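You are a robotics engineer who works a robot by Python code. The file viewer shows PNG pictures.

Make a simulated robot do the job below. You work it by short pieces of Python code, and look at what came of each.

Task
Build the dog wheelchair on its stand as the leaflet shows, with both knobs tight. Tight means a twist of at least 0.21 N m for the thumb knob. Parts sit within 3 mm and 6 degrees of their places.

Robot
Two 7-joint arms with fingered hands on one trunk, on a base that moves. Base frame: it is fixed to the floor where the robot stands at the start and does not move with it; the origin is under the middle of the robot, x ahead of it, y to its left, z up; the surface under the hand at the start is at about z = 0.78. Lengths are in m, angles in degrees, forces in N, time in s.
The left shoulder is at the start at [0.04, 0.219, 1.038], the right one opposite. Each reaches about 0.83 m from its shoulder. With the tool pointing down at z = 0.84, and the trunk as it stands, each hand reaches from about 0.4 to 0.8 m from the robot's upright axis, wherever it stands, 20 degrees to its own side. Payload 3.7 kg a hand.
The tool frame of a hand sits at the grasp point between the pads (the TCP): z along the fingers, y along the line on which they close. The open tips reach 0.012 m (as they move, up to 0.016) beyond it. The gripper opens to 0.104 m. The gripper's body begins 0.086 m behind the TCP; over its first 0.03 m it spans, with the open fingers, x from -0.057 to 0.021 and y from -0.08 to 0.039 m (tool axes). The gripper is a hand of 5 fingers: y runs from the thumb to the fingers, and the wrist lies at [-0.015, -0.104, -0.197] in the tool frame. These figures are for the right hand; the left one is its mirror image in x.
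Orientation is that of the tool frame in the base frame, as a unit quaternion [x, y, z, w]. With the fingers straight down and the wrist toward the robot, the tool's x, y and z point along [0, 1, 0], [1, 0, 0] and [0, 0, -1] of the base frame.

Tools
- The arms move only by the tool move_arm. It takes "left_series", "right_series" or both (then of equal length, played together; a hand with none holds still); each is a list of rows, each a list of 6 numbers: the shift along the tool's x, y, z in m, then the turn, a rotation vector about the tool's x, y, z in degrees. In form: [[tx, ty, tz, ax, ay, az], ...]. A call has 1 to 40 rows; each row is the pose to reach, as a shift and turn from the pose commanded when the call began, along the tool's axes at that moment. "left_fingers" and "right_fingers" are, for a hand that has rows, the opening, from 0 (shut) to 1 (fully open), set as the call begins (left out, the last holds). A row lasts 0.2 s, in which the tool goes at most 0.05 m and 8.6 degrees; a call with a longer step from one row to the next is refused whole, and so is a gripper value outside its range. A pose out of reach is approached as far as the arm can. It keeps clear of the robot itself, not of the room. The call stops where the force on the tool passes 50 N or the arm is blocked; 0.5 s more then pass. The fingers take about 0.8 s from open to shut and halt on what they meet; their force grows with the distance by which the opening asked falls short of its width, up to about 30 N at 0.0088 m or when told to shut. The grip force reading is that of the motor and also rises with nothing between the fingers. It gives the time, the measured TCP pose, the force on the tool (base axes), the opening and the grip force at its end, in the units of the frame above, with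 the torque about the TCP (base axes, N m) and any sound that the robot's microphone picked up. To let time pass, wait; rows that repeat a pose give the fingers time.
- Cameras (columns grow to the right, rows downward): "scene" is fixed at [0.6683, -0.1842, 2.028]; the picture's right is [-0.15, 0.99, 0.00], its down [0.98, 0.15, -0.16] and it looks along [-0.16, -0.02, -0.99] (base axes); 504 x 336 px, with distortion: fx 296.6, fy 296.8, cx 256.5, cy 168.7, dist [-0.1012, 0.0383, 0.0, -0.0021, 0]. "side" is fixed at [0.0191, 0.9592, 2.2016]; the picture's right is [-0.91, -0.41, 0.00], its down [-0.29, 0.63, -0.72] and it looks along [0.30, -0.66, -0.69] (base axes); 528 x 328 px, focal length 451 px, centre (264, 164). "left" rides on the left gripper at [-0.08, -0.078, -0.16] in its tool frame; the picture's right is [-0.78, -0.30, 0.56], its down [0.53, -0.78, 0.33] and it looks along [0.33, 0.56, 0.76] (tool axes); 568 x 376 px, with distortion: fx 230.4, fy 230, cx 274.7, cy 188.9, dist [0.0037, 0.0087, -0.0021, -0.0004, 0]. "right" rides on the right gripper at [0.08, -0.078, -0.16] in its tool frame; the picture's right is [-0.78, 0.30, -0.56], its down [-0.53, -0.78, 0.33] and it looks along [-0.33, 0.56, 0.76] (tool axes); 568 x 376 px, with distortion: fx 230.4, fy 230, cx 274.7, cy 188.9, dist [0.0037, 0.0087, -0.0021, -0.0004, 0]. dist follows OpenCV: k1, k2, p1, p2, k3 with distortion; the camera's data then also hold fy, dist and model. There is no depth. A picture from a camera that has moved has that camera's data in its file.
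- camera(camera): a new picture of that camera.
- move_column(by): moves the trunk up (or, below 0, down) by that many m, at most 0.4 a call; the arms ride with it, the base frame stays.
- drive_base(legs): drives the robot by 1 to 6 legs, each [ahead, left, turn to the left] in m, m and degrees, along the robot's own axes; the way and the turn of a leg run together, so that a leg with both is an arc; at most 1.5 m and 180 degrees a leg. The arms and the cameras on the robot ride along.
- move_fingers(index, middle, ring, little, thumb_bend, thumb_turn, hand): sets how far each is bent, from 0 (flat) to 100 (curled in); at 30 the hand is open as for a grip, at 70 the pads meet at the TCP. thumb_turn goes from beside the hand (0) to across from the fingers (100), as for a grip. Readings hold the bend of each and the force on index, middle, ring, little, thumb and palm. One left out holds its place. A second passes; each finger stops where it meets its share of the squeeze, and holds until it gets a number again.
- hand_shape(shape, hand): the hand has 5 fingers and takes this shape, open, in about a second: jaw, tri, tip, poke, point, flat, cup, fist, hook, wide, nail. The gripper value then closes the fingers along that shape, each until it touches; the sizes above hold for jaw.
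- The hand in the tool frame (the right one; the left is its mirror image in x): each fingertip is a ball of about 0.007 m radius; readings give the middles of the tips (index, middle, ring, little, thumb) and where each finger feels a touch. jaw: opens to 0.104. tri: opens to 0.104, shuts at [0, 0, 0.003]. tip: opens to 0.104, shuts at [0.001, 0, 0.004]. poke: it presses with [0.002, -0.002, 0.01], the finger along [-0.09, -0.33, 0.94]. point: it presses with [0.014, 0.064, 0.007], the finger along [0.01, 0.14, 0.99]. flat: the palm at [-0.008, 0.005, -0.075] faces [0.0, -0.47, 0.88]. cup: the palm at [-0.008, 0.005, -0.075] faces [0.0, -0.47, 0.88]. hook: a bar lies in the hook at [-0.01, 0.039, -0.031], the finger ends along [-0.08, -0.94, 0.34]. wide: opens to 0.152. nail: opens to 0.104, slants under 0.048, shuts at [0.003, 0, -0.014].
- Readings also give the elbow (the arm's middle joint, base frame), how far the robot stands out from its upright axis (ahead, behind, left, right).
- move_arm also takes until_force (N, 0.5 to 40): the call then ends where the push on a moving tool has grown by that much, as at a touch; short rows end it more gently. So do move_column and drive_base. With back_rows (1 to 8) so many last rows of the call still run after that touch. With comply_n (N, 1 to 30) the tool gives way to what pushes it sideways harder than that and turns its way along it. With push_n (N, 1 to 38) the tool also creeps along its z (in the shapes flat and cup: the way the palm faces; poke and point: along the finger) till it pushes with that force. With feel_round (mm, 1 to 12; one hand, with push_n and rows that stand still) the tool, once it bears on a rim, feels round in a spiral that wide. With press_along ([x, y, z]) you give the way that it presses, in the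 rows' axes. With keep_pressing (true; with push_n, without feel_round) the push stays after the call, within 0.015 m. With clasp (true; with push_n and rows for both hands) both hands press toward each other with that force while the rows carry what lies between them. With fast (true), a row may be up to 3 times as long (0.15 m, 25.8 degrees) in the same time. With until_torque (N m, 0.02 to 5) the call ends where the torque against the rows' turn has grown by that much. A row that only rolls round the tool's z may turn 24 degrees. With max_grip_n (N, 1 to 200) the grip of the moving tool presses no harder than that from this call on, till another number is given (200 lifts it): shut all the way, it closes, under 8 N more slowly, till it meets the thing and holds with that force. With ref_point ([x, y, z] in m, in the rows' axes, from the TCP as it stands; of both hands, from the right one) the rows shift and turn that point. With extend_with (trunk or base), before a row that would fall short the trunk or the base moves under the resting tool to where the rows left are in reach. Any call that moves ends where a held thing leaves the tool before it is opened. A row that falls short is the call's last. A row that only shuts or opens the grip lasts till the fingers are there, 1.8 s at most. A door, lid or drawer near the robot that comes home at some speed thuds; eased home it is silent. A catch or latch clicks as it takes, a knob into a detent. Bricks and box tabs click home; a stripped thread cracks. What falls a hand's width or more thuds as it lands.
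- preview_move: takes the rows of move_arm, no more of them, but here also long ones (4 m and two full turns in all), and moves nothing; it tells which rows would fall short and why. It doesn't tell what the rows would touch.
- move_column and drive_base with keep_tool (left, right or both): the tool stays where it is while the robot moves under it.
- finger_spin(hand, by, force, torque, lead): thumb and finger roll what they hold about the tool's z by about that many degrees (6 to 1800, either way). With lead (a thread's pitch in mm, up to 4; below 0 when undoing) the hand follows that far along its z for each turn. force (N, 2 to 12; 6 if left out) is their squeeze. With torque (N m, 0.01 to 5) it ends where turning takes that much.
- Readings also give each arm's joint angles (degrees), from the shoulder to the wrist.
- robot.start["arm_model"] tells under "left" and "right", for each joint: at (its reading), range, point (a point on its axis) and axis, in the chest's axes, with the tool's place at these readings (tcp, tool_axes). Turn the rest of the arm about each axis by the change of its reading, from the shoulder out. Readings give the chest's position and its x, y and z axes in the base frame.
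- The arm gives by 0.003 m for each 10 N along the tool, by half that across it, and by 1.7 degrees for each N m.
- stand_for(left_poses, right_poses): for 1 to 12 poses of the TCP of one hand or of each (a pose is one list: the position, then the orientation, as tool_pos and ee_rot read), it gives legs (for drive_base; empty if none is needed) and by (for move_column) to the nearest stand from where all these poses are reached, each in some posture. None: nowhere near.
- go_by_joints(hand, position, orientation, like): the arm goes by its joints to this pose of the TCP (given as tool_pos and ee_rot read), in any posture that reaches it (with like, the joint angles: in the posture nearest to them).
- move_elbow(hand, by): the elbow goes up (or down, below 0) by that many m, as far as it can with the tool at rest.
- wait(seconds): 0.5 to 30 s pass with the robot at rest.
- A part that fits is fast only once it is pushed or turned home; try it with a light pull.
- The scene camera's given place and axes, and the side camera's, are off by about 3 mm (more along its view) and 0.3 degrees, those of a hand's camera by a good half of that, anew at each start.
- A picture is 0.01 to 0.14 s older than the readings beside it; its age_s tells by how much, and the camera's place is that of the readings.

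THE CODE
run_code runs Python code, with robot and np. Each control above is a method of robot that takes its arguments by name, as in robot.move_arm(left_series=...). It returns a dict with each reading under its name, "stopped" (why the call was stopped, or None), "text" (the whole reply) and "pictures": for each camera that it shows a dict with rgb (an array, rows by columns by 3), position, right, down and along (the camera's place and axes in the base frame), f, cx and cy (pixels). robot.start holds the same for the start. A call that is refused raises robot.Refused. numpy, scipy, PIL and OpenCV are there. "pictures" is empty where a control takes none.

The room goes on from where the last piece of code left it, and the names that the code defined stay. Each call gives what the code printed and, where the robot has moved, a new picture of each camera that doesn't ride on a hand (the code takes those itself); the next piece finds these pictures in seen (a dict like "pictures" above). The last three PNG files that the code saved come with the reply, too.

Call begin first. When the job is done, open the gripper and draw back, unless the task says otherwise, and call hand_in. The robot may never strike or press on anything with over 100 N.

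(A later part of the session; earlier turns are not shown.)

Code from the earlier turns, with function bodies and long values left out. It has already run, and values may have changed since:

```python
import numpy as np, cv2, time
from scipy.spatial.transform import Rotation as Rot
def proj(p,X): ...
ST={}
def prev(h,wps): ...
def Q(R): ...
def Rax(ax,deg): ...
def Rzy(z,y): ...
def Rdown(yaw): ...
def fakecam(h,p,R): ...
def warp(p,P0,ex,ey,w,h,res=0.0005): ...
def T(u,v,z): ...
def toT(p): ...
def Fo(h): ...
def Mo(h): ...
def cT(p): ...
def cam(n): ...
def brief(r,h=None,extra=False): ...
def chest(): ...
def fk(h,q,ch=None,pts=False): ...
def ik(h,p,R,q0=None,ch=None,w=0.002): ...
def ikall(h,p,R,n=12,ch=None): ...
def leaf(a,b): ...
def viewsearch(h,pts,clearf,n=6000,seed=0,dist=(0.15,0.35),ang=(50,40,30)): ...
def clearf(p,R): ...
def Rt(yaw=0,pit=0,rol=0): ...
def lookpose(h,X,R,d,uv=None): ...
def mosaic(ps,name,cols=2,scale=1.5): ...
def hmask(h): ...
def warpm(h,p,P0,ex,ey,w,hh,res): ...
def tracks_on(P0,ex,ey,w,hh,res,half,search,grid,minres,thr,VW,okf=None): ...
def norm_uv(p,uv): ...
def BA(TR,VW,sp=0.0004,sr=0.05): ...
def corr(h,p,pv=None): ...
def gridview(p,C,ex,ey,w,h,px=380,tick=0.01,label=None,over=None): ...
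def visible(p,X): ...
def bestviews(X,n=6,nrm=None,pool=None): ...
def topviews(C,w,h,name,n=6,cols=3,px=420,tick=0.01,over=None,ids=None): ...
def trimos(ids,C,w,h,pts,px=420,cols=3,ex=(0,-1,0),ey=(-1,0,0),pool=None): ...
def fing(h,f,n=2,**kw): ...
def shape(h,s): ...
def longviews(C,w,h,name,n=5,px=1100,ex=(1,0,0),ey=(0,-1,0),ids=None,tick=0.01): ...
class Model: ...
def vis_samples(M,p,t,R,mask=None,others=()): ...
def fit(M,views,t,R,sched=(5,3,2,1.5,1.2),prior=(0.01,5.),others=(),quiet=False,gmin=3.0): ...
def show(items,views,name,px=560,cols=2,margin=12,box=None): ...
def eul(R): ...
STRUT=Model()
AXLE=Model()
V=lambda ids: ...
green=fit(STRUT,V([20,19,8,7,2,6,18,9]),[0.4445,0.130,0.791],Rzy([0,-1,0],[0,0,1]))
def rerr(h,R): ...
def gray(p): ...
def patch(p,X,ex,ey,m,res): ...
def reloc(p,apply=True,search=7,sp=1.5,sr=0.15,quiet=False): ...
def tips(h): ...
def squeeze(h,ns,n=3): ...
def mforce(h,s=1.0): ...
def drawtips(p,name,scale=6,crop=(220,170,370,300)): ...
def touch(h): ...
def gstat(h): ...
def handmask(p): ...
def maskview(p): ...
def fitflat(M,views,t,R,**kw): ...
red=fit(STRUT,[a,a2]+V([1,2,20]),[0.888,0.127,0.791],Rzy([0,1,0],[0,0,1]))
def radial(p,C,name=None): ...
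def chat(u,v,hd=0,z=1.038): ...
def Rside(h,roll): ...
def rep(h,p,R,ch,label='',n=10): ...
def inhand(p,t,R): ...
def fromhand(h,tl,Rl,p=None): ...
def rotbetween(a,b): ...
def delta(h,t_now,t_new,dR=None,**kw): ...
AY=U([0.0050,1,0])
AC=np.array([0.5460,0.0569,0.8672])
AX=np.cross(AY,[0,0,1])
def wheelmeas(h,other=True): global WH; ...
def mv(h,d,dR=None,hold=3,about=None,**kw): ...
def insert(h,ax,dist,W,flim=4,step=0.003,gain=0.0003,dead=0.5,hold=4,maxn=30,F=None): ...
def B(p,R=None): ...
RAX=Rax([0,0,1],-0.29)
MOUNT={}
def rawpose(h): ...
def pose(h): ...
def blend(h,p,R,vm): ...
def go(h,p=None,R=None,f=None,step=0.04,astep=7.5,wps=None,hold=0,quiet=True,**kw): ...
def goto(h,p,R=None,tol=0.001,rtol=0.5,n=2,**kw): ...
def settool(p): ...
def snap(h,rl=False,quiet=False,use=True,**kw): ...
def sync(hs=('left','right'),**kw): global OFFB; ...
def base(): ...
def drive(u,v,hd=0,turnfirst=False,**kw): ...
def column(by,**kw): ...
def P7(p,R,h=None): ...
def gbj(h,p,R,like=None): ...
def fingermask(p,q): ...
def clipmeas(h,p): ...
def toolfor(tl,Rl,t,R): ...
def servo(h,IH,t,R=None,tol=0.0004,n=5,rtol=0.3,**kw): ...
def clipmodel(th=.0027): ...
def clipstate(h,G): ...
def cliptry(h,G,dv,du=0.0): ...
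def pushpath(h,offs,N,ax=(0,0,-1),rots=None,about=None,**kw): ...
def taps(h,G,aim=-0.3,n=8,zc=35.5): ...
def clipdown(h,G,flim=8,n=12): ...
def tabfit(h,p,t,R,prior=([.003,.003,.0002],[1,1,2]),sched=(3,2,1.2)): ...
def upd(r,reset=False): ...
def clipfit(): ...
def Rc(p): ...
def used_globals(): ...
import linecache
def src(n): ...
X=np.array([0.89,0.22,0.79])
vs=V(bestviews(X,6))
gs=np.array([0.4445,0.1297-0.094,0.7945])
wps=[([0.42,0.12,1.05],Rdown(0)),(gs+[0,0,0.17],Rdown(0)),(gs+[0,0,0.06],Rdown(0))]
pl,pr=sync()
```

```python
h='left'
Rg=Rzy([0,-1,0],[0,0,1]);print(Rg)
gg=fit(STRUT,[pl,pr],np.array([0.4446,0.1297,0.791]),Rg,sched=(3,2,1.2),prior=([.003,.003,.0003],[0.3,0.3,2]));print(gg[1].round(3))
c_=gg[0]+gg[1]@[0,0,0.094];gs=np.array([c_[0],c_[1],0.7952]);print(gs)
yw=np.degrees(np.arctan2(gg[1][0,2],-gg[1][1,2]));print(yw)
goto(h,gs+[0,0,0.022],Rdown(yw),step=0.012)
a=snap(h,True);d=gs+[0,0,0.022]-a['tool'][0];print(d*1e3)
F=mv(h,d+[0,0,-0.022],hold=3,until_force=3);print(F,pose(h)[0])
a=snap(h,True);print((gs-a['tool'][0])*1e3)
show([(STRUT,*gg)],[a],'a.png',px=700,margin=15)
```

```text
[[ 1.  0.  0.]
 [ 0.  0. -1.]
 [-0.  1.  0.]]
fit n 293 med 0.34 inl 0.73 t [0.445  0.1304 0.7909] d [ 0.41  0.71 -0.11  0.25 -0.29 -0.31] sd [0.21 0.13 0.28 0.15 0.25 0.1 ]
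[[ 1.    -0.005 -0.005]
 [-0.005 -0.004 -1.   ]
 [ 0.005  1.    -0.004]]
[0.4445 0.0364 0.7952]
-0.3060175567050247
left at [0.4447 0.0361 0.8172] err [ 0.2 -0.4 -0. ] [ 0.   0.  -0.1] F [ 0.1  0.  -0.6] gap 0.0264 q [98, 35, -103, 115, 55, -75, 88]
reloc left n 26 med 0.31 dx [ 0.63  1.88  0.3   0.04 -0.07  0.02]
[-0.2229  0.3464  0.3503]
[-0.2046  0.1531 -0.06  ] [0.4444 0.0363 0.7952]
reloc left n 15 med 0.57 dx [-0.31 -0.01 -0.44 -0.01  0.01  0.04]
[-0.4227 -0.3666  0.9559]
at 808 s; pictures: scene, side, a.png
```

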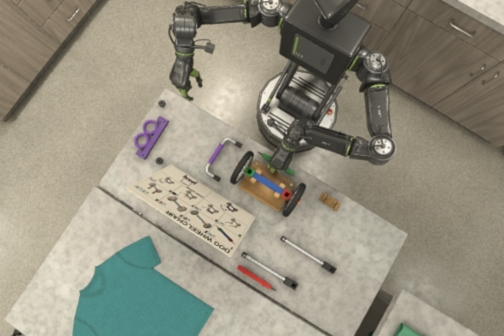

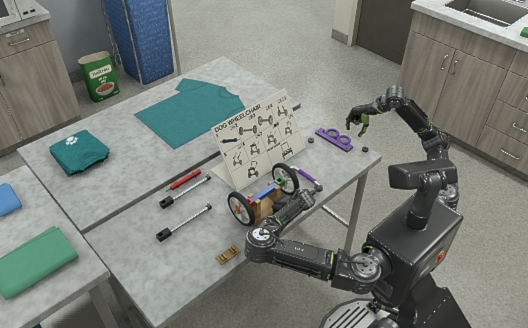

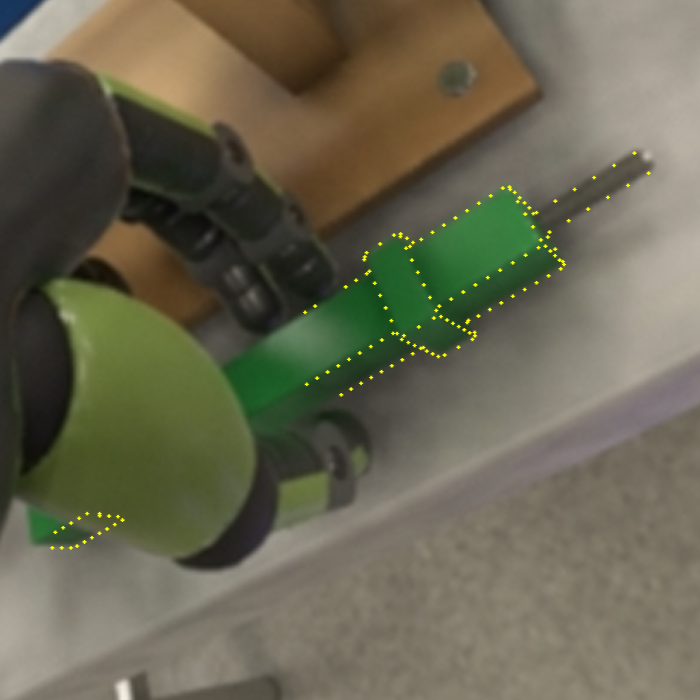

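```python
squeeze(h,[4],5);squeeze(h,[9,16],3)
a=snap(h,True,quiet=True)
g2=fit(STRUT,[a],*gg,sched=(3,2,1.2),prior=([.002,.002,.0005],[1,2,2]));SH=inhand(a,*g2);print(SH[0]*1e3,SH[1].round(3))
mv(h,[0,0,0.012],hold=1);gstat(h)
F=mv(h,[-0.003,0,0.03],hold=4,step=0.008);gstat(h);print(F)
b_=snap(h,True,quiet=True)
g3=fit(STRUT,[b_],*fromhand(h,*SH,p=b_),sched=(3,2,1.2),prior=(.002,3));print(g3[1].round(3))
show([(STRUT,*g3)],[b_],'a.png',px=700,margin=15)
```

```text
left t 810.1 z 0.7949 gap 0.0117 ff [2.4, 2.3, 0.0, 0.1, 4.6] tips [[-9, 12, 4], [8, 12, 4], [0, -15, 3]] touch [[-9.4, 7.4, 3.7], [8.4, 6.5, 4.3], [-0.4, -8.8, 2.5]] F [0.  1.  0.1] M [ 0.03 -0.03 -0.03] 
left t 810.8 z 0.7949 gap 0.0102 ff [4.3, 4.1, 0.1, 0.0, 8.5] tips [[-9, 12, 4], [8, 12, 4], [0, -14, 2]] touch [[-9.3, 7.5, 4.7], [6.9, 6.8, 3.7], [0.1, -8.3, 2.6]] F [-0.9 -0.2 -0.1] M [0.   0.   0.01] 
left t 811.5 z 0.7949 gap 0.0096 ff [7.7, 7.5, 0.0, 0.1, 15.3] tips [[-8, 12, 4], [8, 12, 4], [0, -14, 2]] touch [[-7.8, 7.5, 3.4], [8.0, 7.5, 4.4], [0.1, -9.1, 3.3]] F [ 0.3 -0.6  0.5] M [ 0.01 -0.02 -0.03] 
fit n 135 med 0.29 inl 0.69 t [0.4451 0.1305 0.7908] d [ 0.09  0.1  -0.13  0.8   0.2   0.41] sd [0.17 0.14 0.39 0.27 0.51 0.12]
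[93.7785 -0.7747  3.7212] [[ 0.01  -0.017 -1.   ]
 [ 1.    -0.003  0.01 ]
 [-0.003 -1.     0.017]]
left t 812.4 z 0.8067 gap 0.009 ff [7.8, 7.3, 0.0, 0.0, 15.0] tips [[-8, 12, 4], [8, 12, 4], [0, -14, 2]] touch [[-8.4, 6.7, 3.7], [8.0, 7.2, 4.5], [0.1, -9.8, 3.1]] F [ 0.6 -0.1 -0.5] M [-0.02 -0.06  0.  ] 
left t 814.3 z 0.8373 gap 0.009 ff [8.2, 7.3, 0.1, 0.2, 15.6] tips [[-8, 12, 4], [8, 12, 4], [0, -14, 2]] touch [[-8.2, 6.2, 4.3], [7.7, 7.0, 3.7], [0.3, -9.3, 2.9]] F [-0.4  0.4 -0.3] M [ 0.03 -0.02  0.01] 
[-0.1869  0.0847 -0.58  ]
fit n 133 med 0.27 inl 0.74 t [0.4414 0.1307 0.8341] d [-0.27  0.26 -0.39  0.55  0.7   0.65] sd [0.2  0.15 0.58 0.28 0.46 0.13]
[[ 1.     0.011  0.013]
 [ 0.013 -0.026 -1.   ]
 [-0.011  1.    -0.027]]
at 814 s; pictures: scene, side, a.png
```

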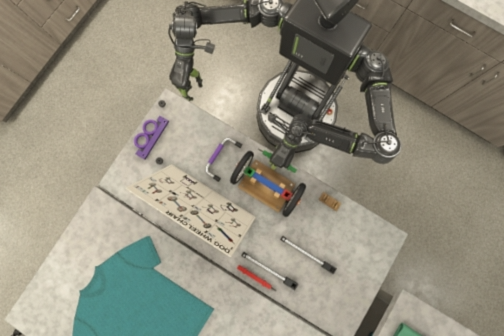

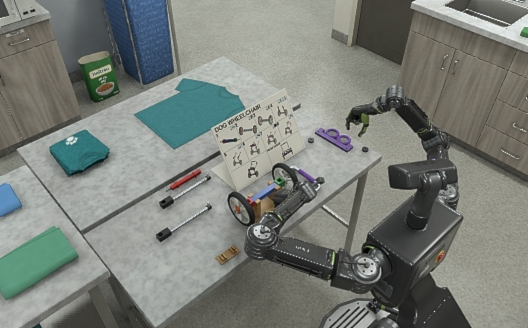

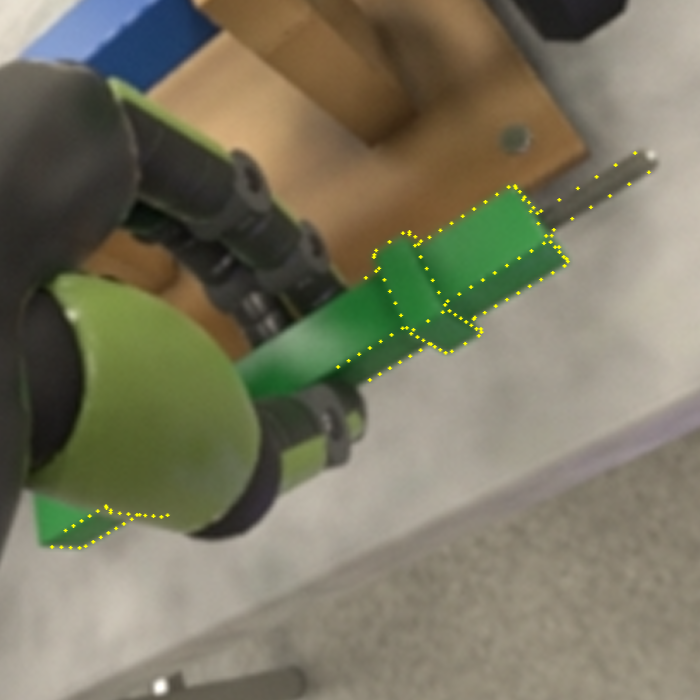

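```python
SH=inhand(b_,*g3)
SG=AC-AY*0.087+[0,0,0.0182];SG[0]=0.5455;print(SG)
Rs=RAX@np.eye(3)
def nearest_sq(Rcur,Rref):
    c=[Rref@Rax([0,0,1],k*90) for k in range(4)];return max(c,key=lambda R:np.trace(R.T@Rcur))
Rs=nearest_sq(Rt(0,0,-90)@SH[1],RAX)
tp,tR=toolfor(*SH,SG+[0,0,0.075],Rs);print(tp,tR.round(3))
wps=[([0.43,0.04,0.97],None),([0.46,0.04,1.06],Rt(0,0,-35)),([0.52,0.02,1.07],tR),(tp,tR)]
x=prev(h,wps+[(tp-[0,0,0.105],tR)])
X=SG+[0,0,0.03]
for e in [(20,15,0),(30,25,0),(20,30,10),(10,35,20),(30,40,0)]:
    Rr=Rt(*e);p=lookpose('right',X,Rr,0.21,(190,110));print(e,p.round(3),(p+Rr@MOUNT['right'][0]).round(3))
```

```text
[ 0.5455 -0.0301  0.883 ]
[ 0.5445 -0.0235  1.0519] [[ 0.021  1.     0.004]
 [-0.027  0.005 -1.   ]
 [-1.     0.021  0.027]]
every row is in reach
left fingertips at the last pose, as now bent (base frame): [[0.502, -0.239, 0.956], [0.503, -0.239, 0.94], [0.513, -0.17, 0.92], [0.515, -0.166, 0.908], [0.479, -0.228, 0.947]]
(20, 15, 0) [ 0.531 -0.148  0.898] [ 0.394 -0.114  1.032]
(30, 25, 0) [ 0.555 -0.147  0.889] [ 0.395 -0.148  1.001]
(20, 30, 10) [ 0.545 -0.141  0.868] [ 0.383 -0.147  0.978]
(10, 35, 20) [ 0.538 -0.132  0.851] [ 0.372 -0.142  0.951]
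(30, 40, 0) [ 0.562 -0.143  0.876] [ 0.381 -0.156  0.949]
at 814 s; pictures: scene, side
```

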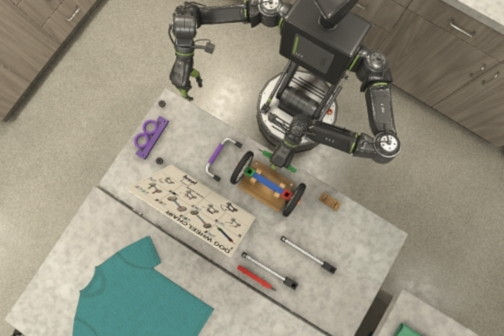

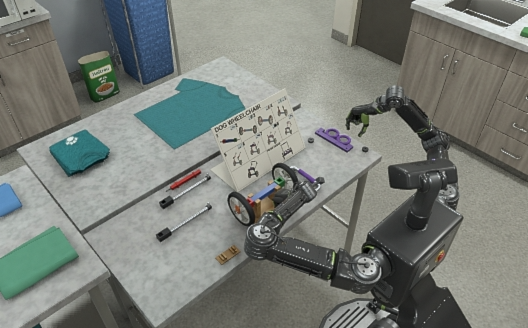

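```python
go(h,wps=wps,step=0.025,astep=6,hold=1);gstat(h);print(ST['left_joint angles'])
wr=[([0.43,-0.24,1.0],Rt(0,15,5)),([0.45,-0.17,0.89],Rt(5,22,0))]
x=prev('right',wr)
go('right',wps=wr,step=0.025,hold=1)
pl=snap('left',True);pr=snap('right',True);q=dict(pr);fingermask(q,pl)
g3=fit(STRUT,[pl,q],*fromhand(h,*SH,p=pl),sched=(4,3,2,1.2),prior=(.002,3));print(g3[1].round(3),eul(g3[1]));print(inhand(pl,*g3)[0]*1e3,SH[0]*1e3)
show([(STRUT,*g3)],[pl,q],'a.png',px=700,margin=15)
mosaic([pl,pr],'b.png',2,1.25)
```

```text
left t 819.9 z 1.0546 gap 0.0088 ff [8.3, 7.1, 0.0, 0.1, 15.5] tips [[-9, 12, 4], [8, 12, 4], [-1, -14, 3]] touch [[-8.8, 7.8, 4.0], [7.6, 6.8, 3.9], [-1.8, -9.9, 3.3]] F [-0.3  0.4 -0.8] M [-0.03 -0.01 -0.05] 
[75.6, 45.2, -69.2, 95.4, 105.2, -9.9, 65.9]
every row is in reach
right fingertips at the last pose, as now bent (base frame): [[0.377, -0.337, 0.897], [0.328, -0.33, 0.933], [0.317, -0.345, 0.939], [0.311, -0.354, 0.944], [0.327, -0.321, 0.876]]
reloc left n 81 med 0.07 dx [-0.36  0.87  0.55 -0.01  0.01  0.01]
reloc right n 157 med 0.06 dx [ 0.81  0.02  0.04  0.02  0.09 -0.06]
fit n 154 med 0.17 inl 0.74 t [ 0.5461 -0.0282  0.9616] d [ 0.26 -0.85  1.54 -1.98 -1.04  2.14] sd [0.12 0.1  0.11 0.19 0.09 0.34]
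[[ 0.999 -0.034 -0.019]
 [ 0.034  0.999  0.038]
 [ 0.018 -0.038  0.999]] [ 1.97 -1.01 -2.19]
[92.5445 -0.7645  5.0227] [94.0495 -1.0528  4.1176]
at 822 s; pictures: scene, side, a.png, b.png
```

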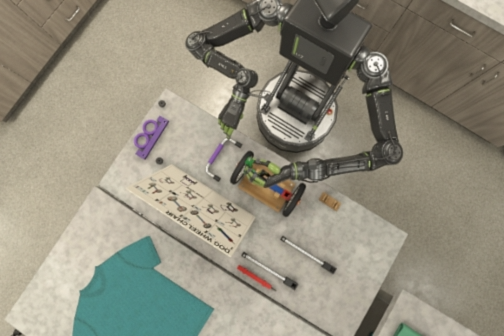

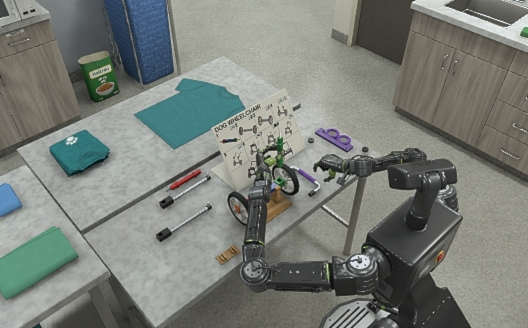

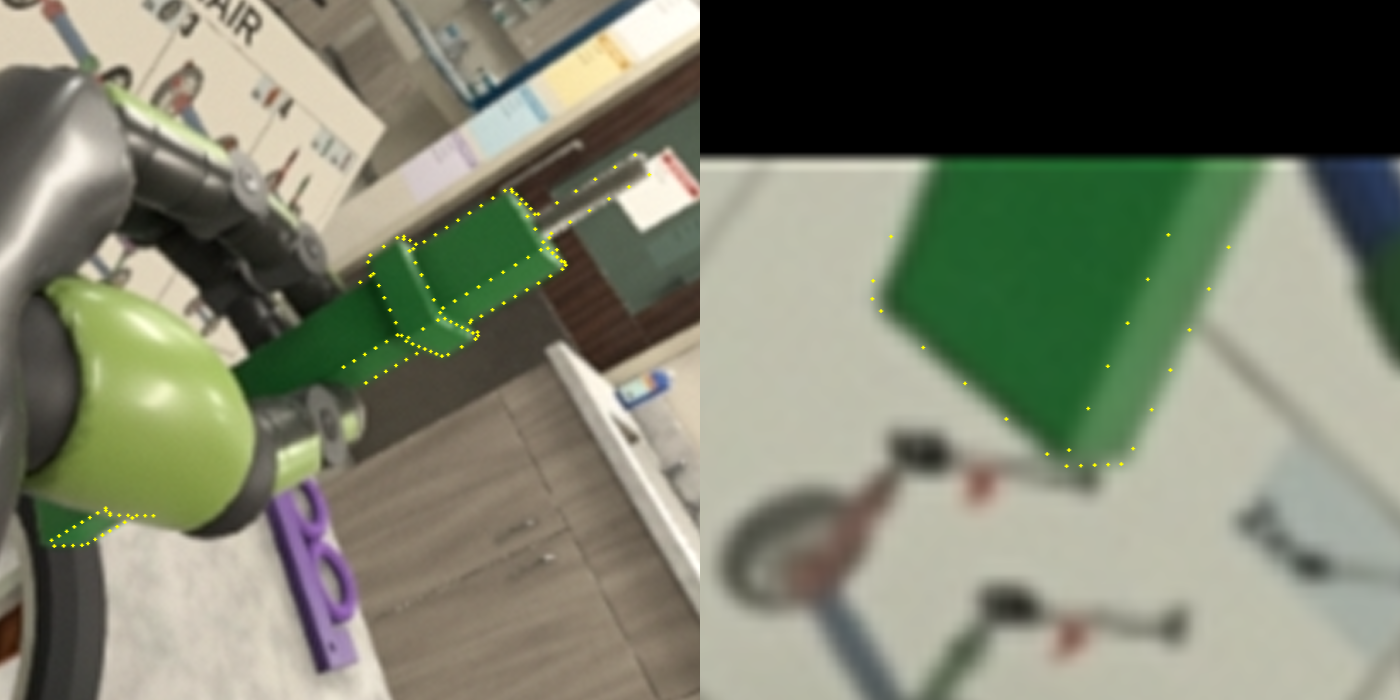

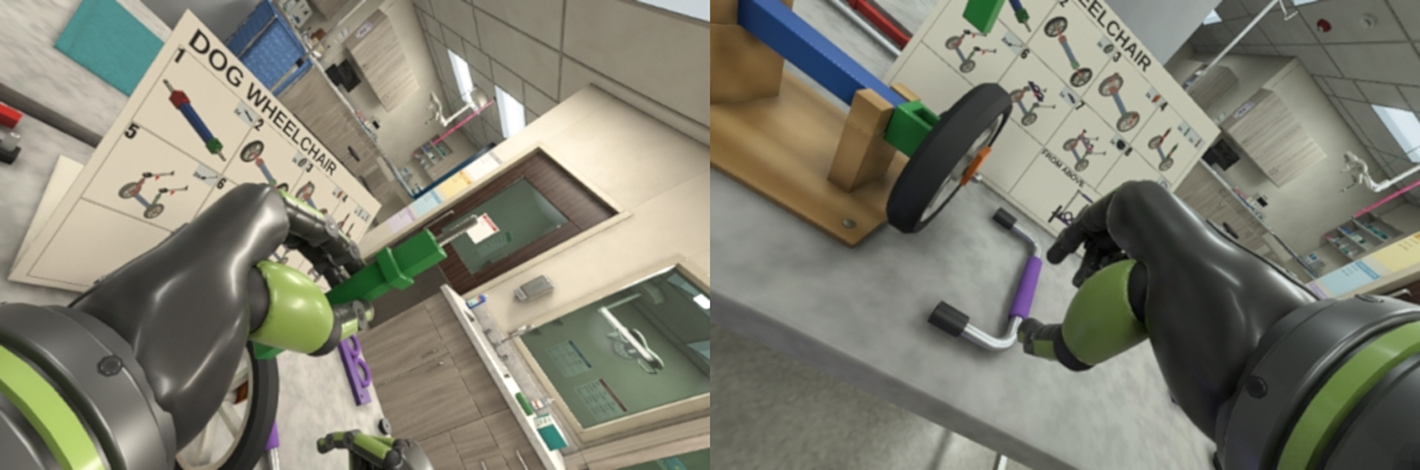

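```python
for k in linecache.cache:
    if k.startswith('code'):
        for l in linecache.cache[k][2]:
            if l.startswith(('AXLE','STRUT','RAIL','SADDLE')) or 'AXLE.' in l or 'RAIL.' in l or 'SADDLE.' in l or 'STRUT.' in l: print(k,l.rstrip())
SH=inhand(pl,*g3)
goto('right',[0.45,-0.16,0.935],Rt(5,25,0))
pr0=snap('right',True)
delta(h,g3[0],SG+[0,0,0.028],RAX@g3[1].T,hold=2,step=0.01)
pl=snap('left',True);pr=snap('right',True);q=dict(pr);fingermask(q,pl)
g3=fit(STRUT,[pl,q],*fromhand(h,*SH,p=pl),sched=(3,2,1.2),prior=(.002,3));print(eul(g3[1]));print(inhand(pl,*g3)[0]*1e3,SH[0]*1e3)
show([(STRUT,*g3)],[pl,q],'a.png',px=700,margin=15)
mosaic([gridview(x,SG,-AY,-AX,0.05,0.05,480,0.005) for x in(pr0,pr,pl)],'b.png',3,1)
```

```text
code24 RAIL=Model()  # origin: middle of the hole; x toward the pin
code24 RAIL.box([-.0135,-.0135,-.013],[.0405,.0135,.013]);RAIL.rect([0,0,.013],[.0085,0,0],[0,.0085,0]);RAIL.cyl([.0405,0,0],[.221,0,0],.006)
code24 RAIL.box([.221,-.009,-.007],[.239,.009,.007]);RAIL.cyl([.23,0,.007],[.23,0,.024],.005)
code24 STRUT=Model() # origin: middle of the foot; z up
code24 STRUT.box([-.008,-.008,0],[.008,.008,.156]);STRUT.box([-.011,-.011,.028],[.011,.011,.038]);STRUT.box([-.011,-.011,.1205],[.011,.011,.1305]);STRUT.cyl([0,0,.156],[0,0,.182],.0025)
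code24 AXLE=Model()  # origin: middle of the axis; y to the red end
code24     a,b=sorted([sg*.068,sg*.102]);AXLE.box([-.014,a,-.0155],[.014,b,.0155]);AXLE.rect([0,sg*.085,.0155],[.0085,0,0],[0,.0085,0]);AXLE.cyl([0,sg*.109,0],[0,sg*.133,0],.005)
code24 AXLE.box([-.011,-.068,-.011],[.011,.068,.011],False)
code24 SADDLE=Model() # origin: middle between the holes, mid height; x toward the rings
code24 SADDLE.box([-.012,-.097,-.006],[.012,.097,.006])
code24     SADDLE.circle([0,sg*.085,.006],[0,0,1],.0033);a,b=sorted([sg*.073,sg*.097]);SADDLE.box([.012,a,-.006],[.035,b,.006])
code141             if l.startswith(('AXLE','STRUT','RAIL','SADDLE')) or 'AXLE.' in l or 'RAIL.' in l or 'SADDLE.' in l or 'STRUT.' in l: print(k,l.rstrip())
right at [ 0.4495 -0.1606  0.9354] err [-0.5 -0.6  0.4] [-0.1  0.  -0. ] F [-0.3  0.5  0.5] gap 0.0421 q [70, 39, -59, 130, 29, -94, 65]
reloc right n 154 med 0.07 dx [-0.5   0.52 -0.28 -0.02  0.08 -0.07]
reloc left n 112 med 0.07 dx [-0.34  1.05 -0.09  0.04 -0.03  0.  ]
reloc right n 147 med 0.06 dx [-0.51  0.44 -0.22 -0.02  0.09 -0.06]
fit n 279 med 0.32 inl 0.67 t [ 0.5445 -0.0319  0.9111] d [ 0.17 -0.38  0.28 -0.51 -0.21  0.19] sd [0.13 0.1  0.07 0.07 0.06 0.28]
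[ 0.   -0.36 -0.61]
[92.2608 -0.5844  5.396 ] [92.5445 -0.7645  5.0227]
at 826 s; pictures: scene, side, a.png, b.png
```

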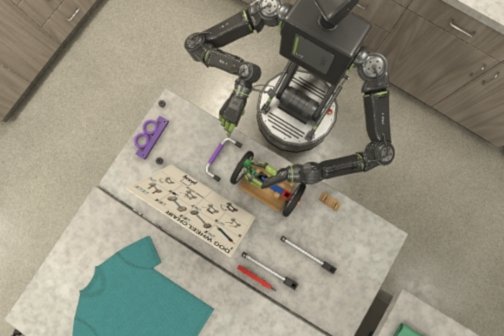

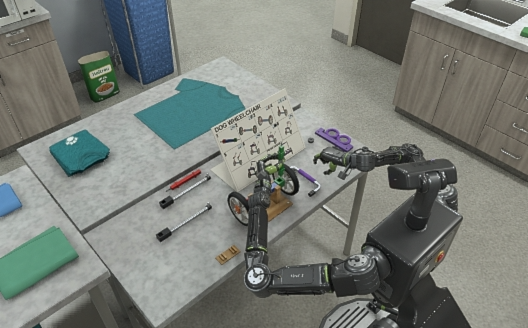

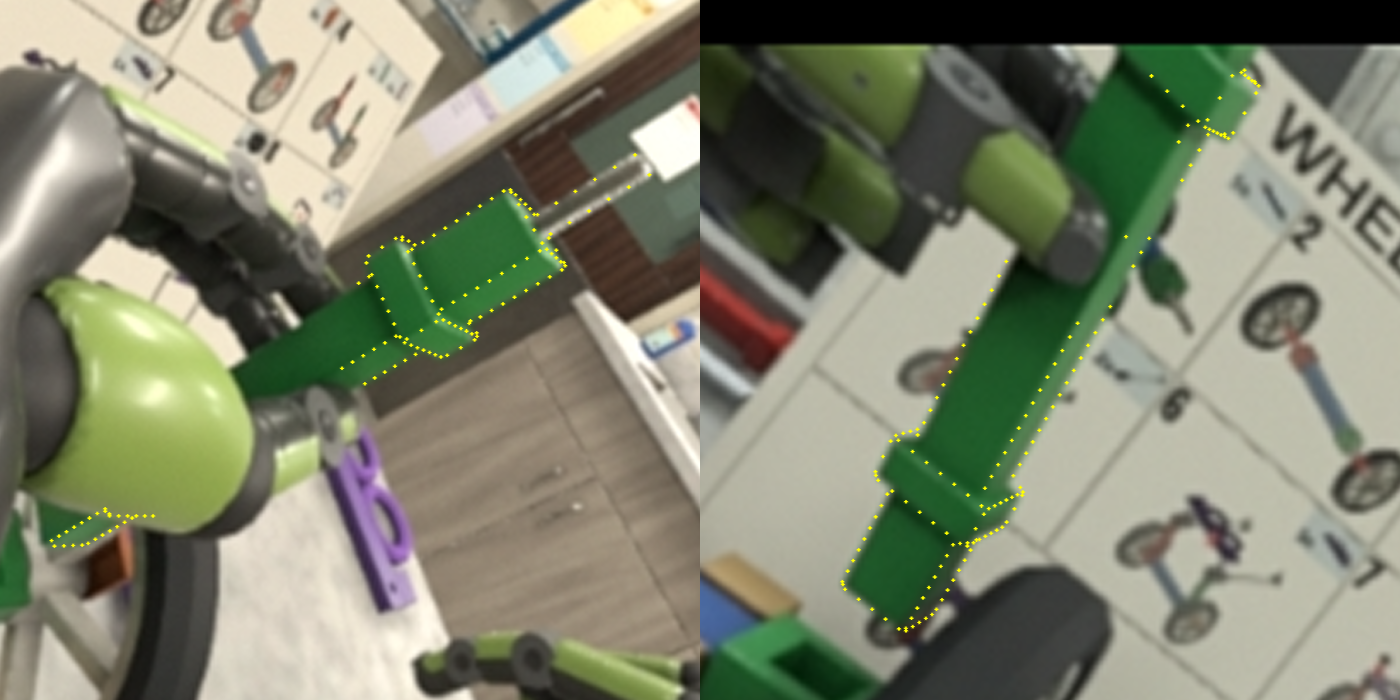

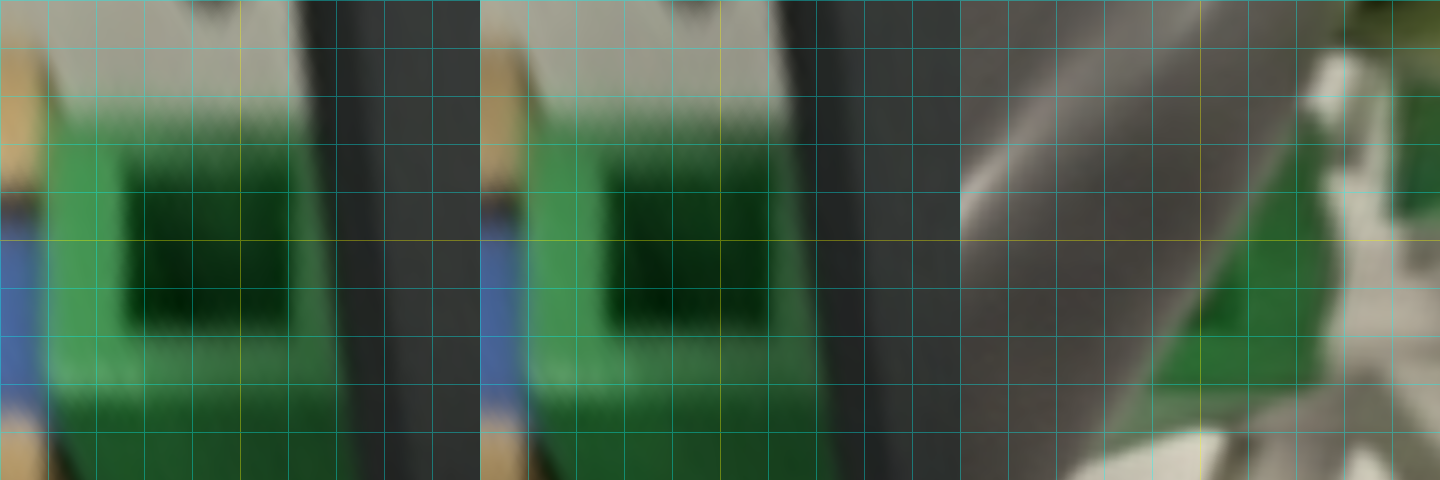

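```python
SH=inhand(pl,*g3)
ax=fit(AXLE,[pl,pr0,pr],np.array([0.5448,0.058,0.8672]),RAX,sched=(3,2,1.2),prior=([.002,.002,.001],[0.3,1,0.5]));print(eul(ax[1]))
SG=ax[0]+ax[1]@[0,-0.085,0.0155];print(SG)
show([(AXLE,*ax)],[pl,pr],'b.png',px=700,margin=10)
def smeas(h,M,IH,prior=(.0015,1.0),sched=(2,1.5,1.2),quiet=True):
    o='right' if h=='left' else 'left'
    p=snap(h,True,quiet=True);q=dict(snap(o,True,quiet=True));fingermask(q,p)
    g=fit(M,[p,q],*fromhand(h,*IH,p=p),sched=sched,prior=prior,quiet=quiet);return g,p,q
for i in range(3):
    g3,pl,q=smeas(h,STRUT,SH);e=SG+[0,0,0.004]-g3[0];print((e*1e3).round(1),eul(g3[1]))
    if np.linalg.norm(e[:2])<0.0004 and abs(e[2])<0.0015: break
    dR=ax[1]@g3[1].T
    delta(h,g3[0],SG+[0,0,0.004],dR if np.linalg.norm(Rot.from_matrix(dR).as_rotvec())>0.008 else None,hold=2,step=0.006)
show([(STRUT,*g3),(AXLE,*ax)],[pl,q],'a.png',px=700,margin=5,box=None)
```

```text
fit n 229 med 0.3 inl 0.76 t [0.5467 0.0582 0.8668] d [ 1.92  0.17 -0.42 -0.35 -0.69 -1.16] sd [0.2  0.11 0.14 0.07 0.36 0.08]
[-1.45 -0.7  -0.34]
[ 0.5444 -0.0267  0.8828]
[ -0.2   5.2 -24.5] [ 0.05 -0.36 -0.63]
[0.9 1.2 0.5] [-1.32 -0.88 -0.01]
[0.5 0.2 0.8] [-1.12 -0.83 -0.01]
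at 828 s; pictures: scene, side, b.png, a.png
```

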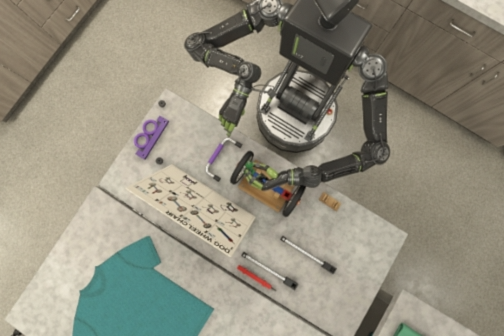

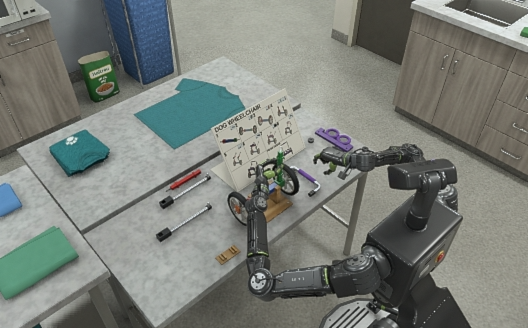

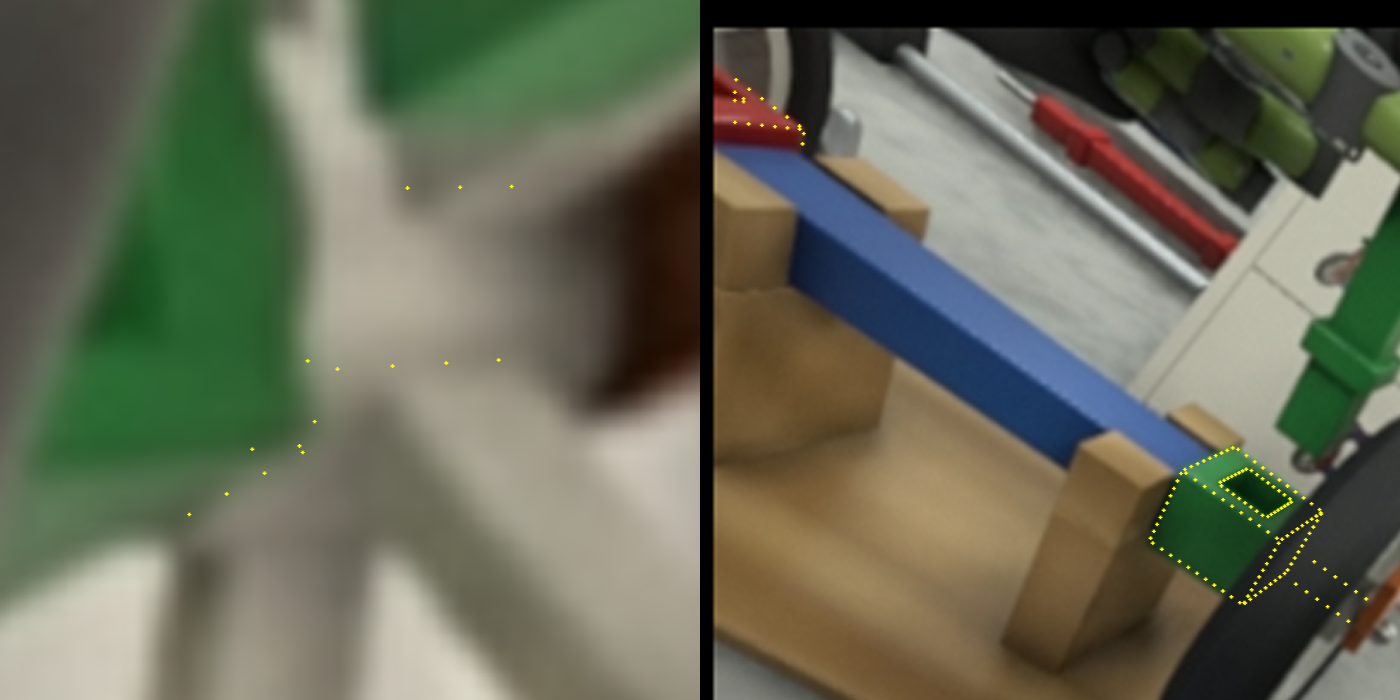

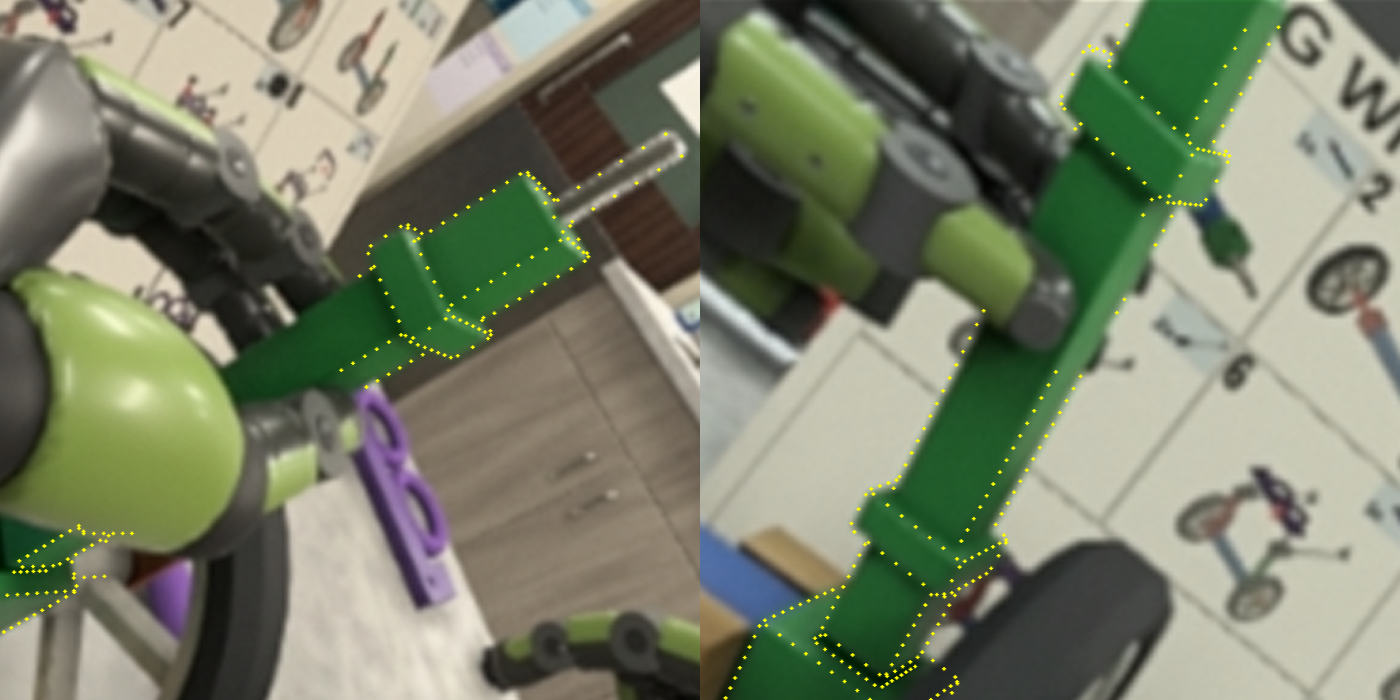

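```python
SH=inhand(pl,*g3)
W=mforce(h,0.6);print(W)
def pegdown(h,M,IH,G,W,flim=3,n=20,step=0.002,gain=0.0004,meas=True,stopz=None):
    F=np.zeros(3)
    for i in range(n):
        c=np.clip(np.where(np.abs(F)>0.5,F,0)*[1,1,0]*gain,-0.0008,0.0008)
        F=mv(h,c+[0,0,-step],hold=4)-W
        p=snap(h,True,quiet=True);t,R=fromhand(h,*IH,p=p);d=(t-G)*1e3
        print('  ',d.round(1),F.round(1),np.round(ST[h+'_finger forces'][:5],1).tolist())
        if F[2]>flim or (stopz is not None and d[2]<stopz): break
    return d,F
d,F=pegdown(h,STRUT,SH,SG,W,flim=2,n=6)
g3,pl,q=smeas(h,STRUT,SH);print((g3[0]-SG)*1e3,eul(g3[1]))
show([(STRUT,*g3)],[pl,q],'a.png',px=700,margin=15)
```

```text
[-0.0455 -0.3331 -0.83  ]
   [0.7 1.4 2.8] [0.  0.4 0. ] [8.5, 7.1, 0.0, 0.0, 15.5]
   [0.7 1.6 0.5] [ 0.1  0.3 -0.1] [8.9, 7.9, 0.1, 0.0, 16.7]
   [ 0.2  0.7 -1.2] [-0.1  0.3  0.5] [8.8, 8.1, 0.1, 0.1, 16.8]
   [-0.2  0.2 -2.7] [0.6 0.2 2.3] [8.6, 8.6, 0.0, 0.0, 16.7]
[ 1.5609 -0.3954 -2.4669] [-1.91 -1.45 -0.95]
at 833 s; pictures: scene, side, a.png
```

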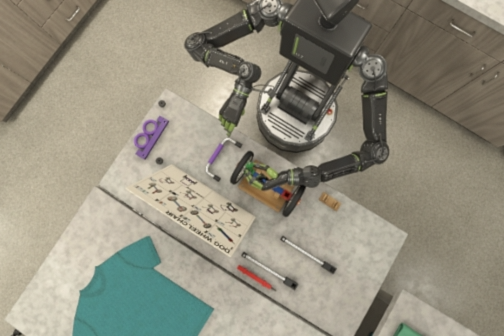

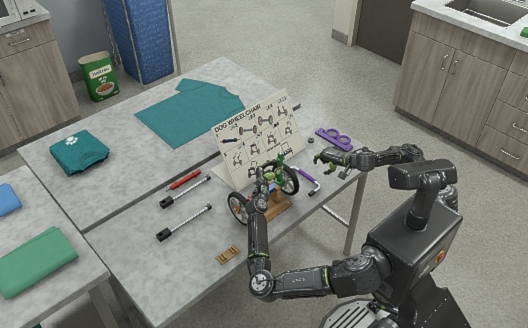

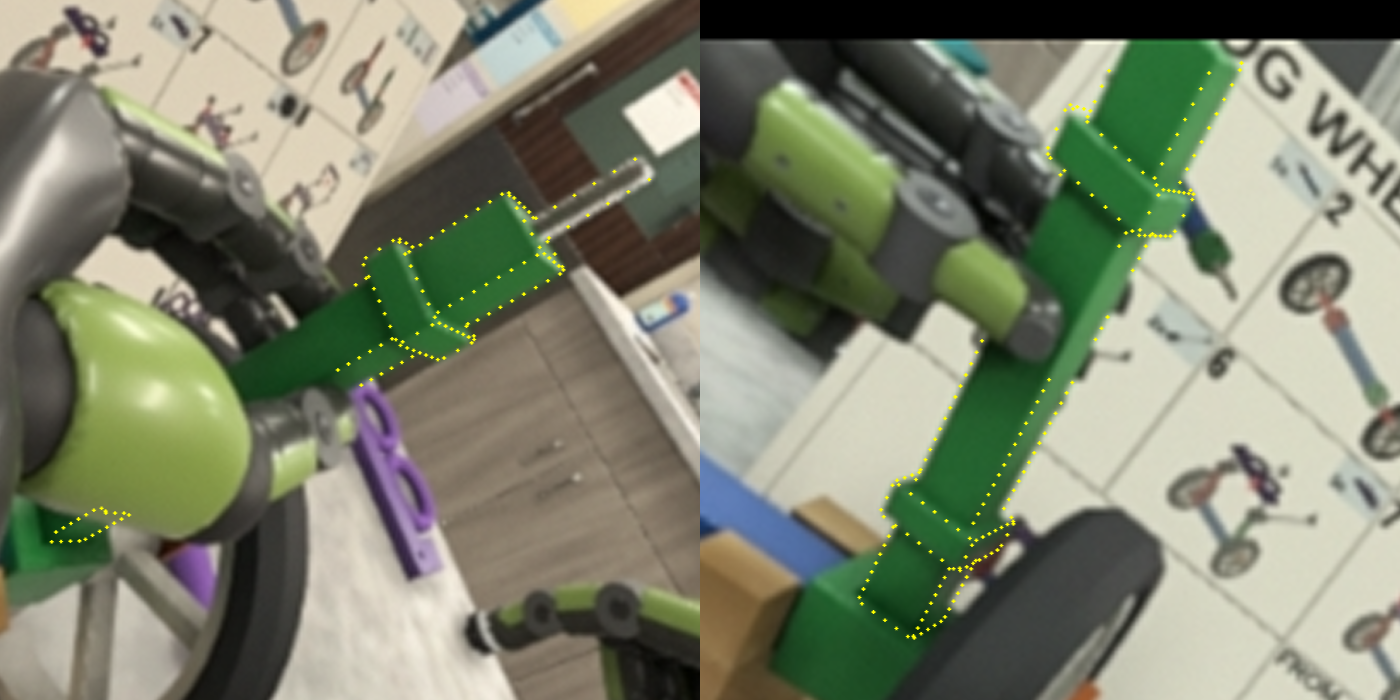

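```python
mv(h,[0.001,-0.0003,0],hold=2)
d,F=pegdown(h,STRUT,SH,SG,W,flim=5,n=5,step=0.0015)
g3,pl,q=smeas(h,STRUT,SH);print((g3[0]-SG)*1e3,eul(g3[1]))
show([(STRUT,*g3)],[pl,q],'a.png',px=700,margin=15)
```

```text
[ 1.2 -0.5 -3.1] [-0.1  0.3  5.4] [8.7, 7.9, 0.0, 0.0, 16.6]
[ 1.467  -0.2706 -2.6193] [-1.51 -0.5  -0.44]
at 835 s; pictures: scene, side, a.png
```

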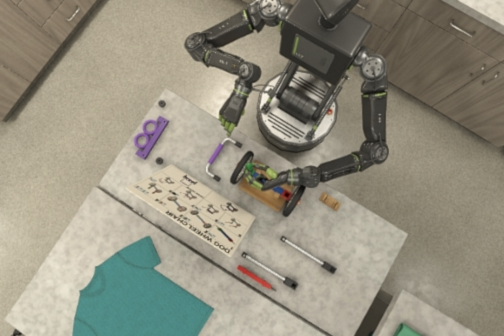

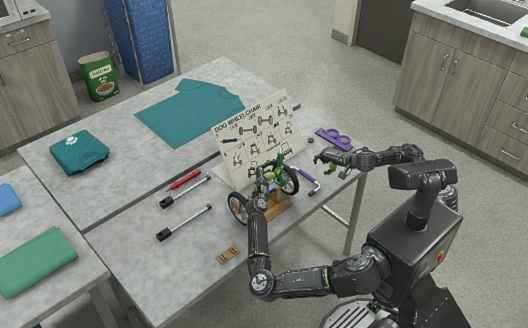

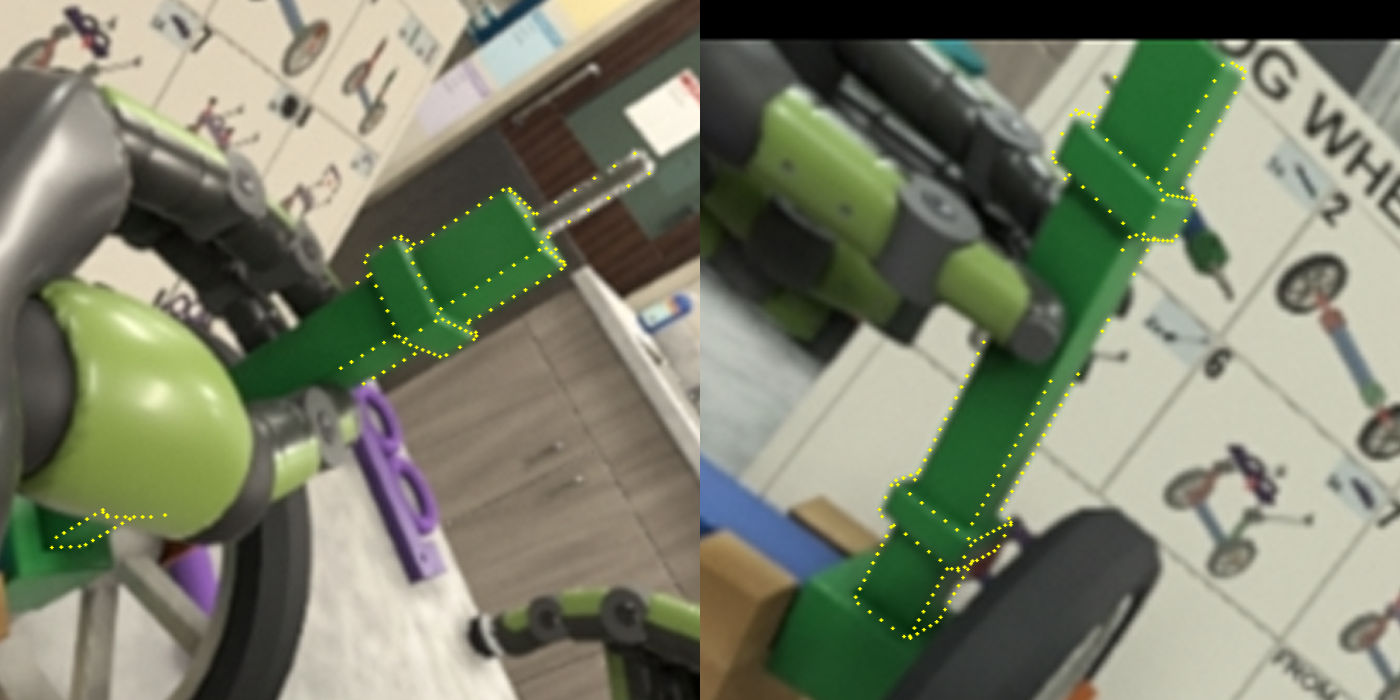

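```python
def zoom(p,X,w=30,px=700,over=()):
    uv=proj(p,np.array(X,float))[0];s=px/(2*w)
    M=np.array([[s,0,px/2-s*uv[0]],[0,s,px/2-s*uv[1]]])
    im=cv2.warpAffine(p['rgb'],M,(px,px),flags=cv2.INTER_CUBIC)
    for Y in over:
        for u_ in proj(p,np.array(Y,float).reshape(-1,3)): cv2.circle(im,(int(s*(u_[0]-uv[0])+px/2),int(s*(u_[1]-uv[1])+px/2)),2,(255,255,0),-1)
    return im
def gam(im,g=0.6): return (255*(im/255.)**g).astype(np.uint8)
mosaic([gam(zoom(pr0,SG,26)),gam(zoom(q,SG,26))],'a.png',2,1)
mosaic([gam(zoom(pl,SG,26))],'b.png',1,1)
```

```text
at 835 s; pictures: a.png, b.png
```

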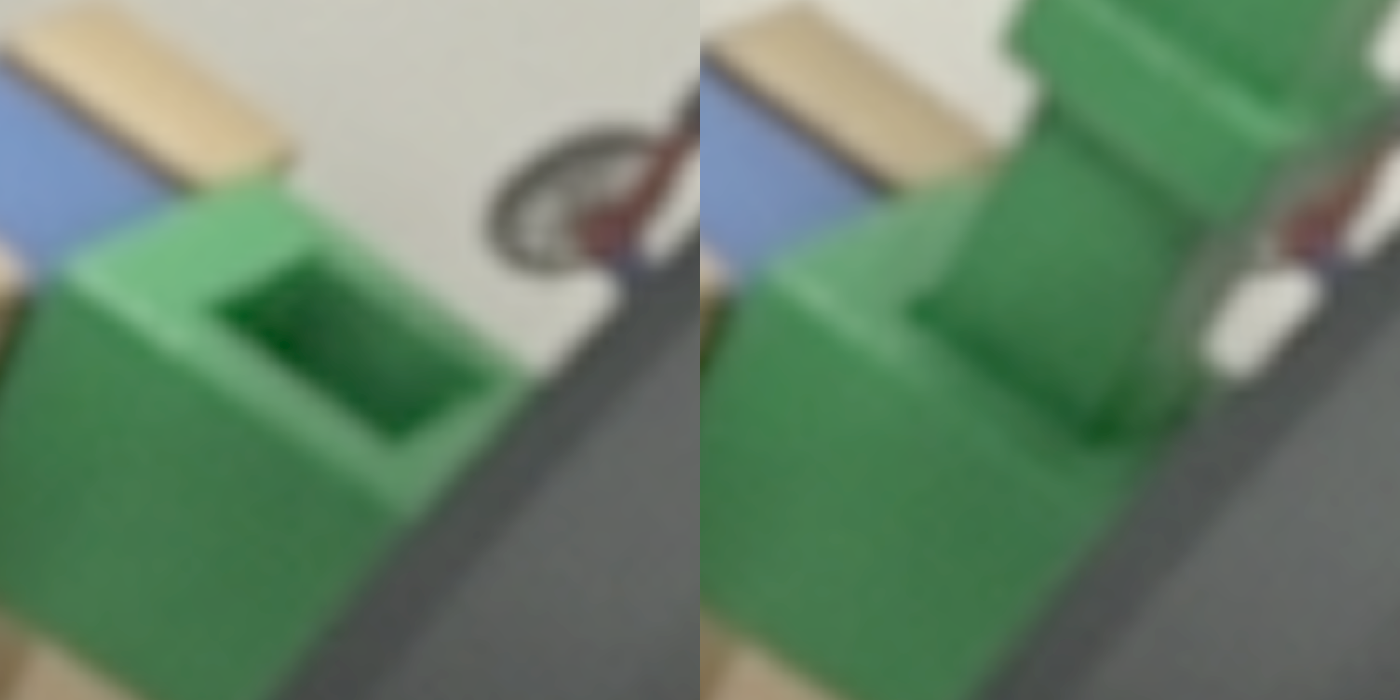

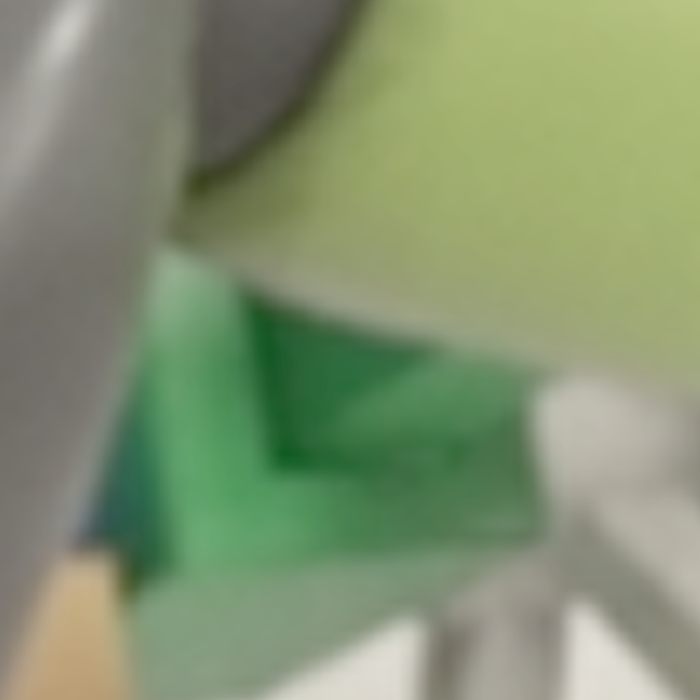

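```python
def st_(h,IH,G,F):
    p=snap(h,True,quiet=True);t,R=fromhand(h,*IH,p=p);print('  ',((t-G)*1e3).round(1),eul(R).round(1),F.round(1));return t
t=st_(h,SH,SG,np.zeros(3))
for dd,dy in [([0,0,0.0008],1.5),([0,0,0],1.5),([0,0,0],-3),([0,0,0],-2),([0,0,0],2),([-0.0015,0,0],0),([-0.0015,0,0],0),([0.0045,0,0],0),([-0.0015,0,0],0),([0,0.0015,0],0),([0,-0.003,0],0),([0,0.0015,0],0)]:
    F=mv(h,dd,Rax([0,0,1],dy) if dy else None,hold=4,about=t)-W;t=st_(h,SH,SG,F)
    if F[2]<0.8: print('free');break
```

```text
[ 1.3 -0.5 -3.1] [-1.5 -0.6 -0.5] [0. 0. 0.]
   [ 1.5  0.4 -5.1] [-0.5 -0.6 -0.4] [0.4 0.5 4. ]
   [ 1.7  0.3 -4.6] [ 1.  -0.4 -0.5] [-0.   0.2  0.1]
free
at 837 s; pictures: scene, side
```

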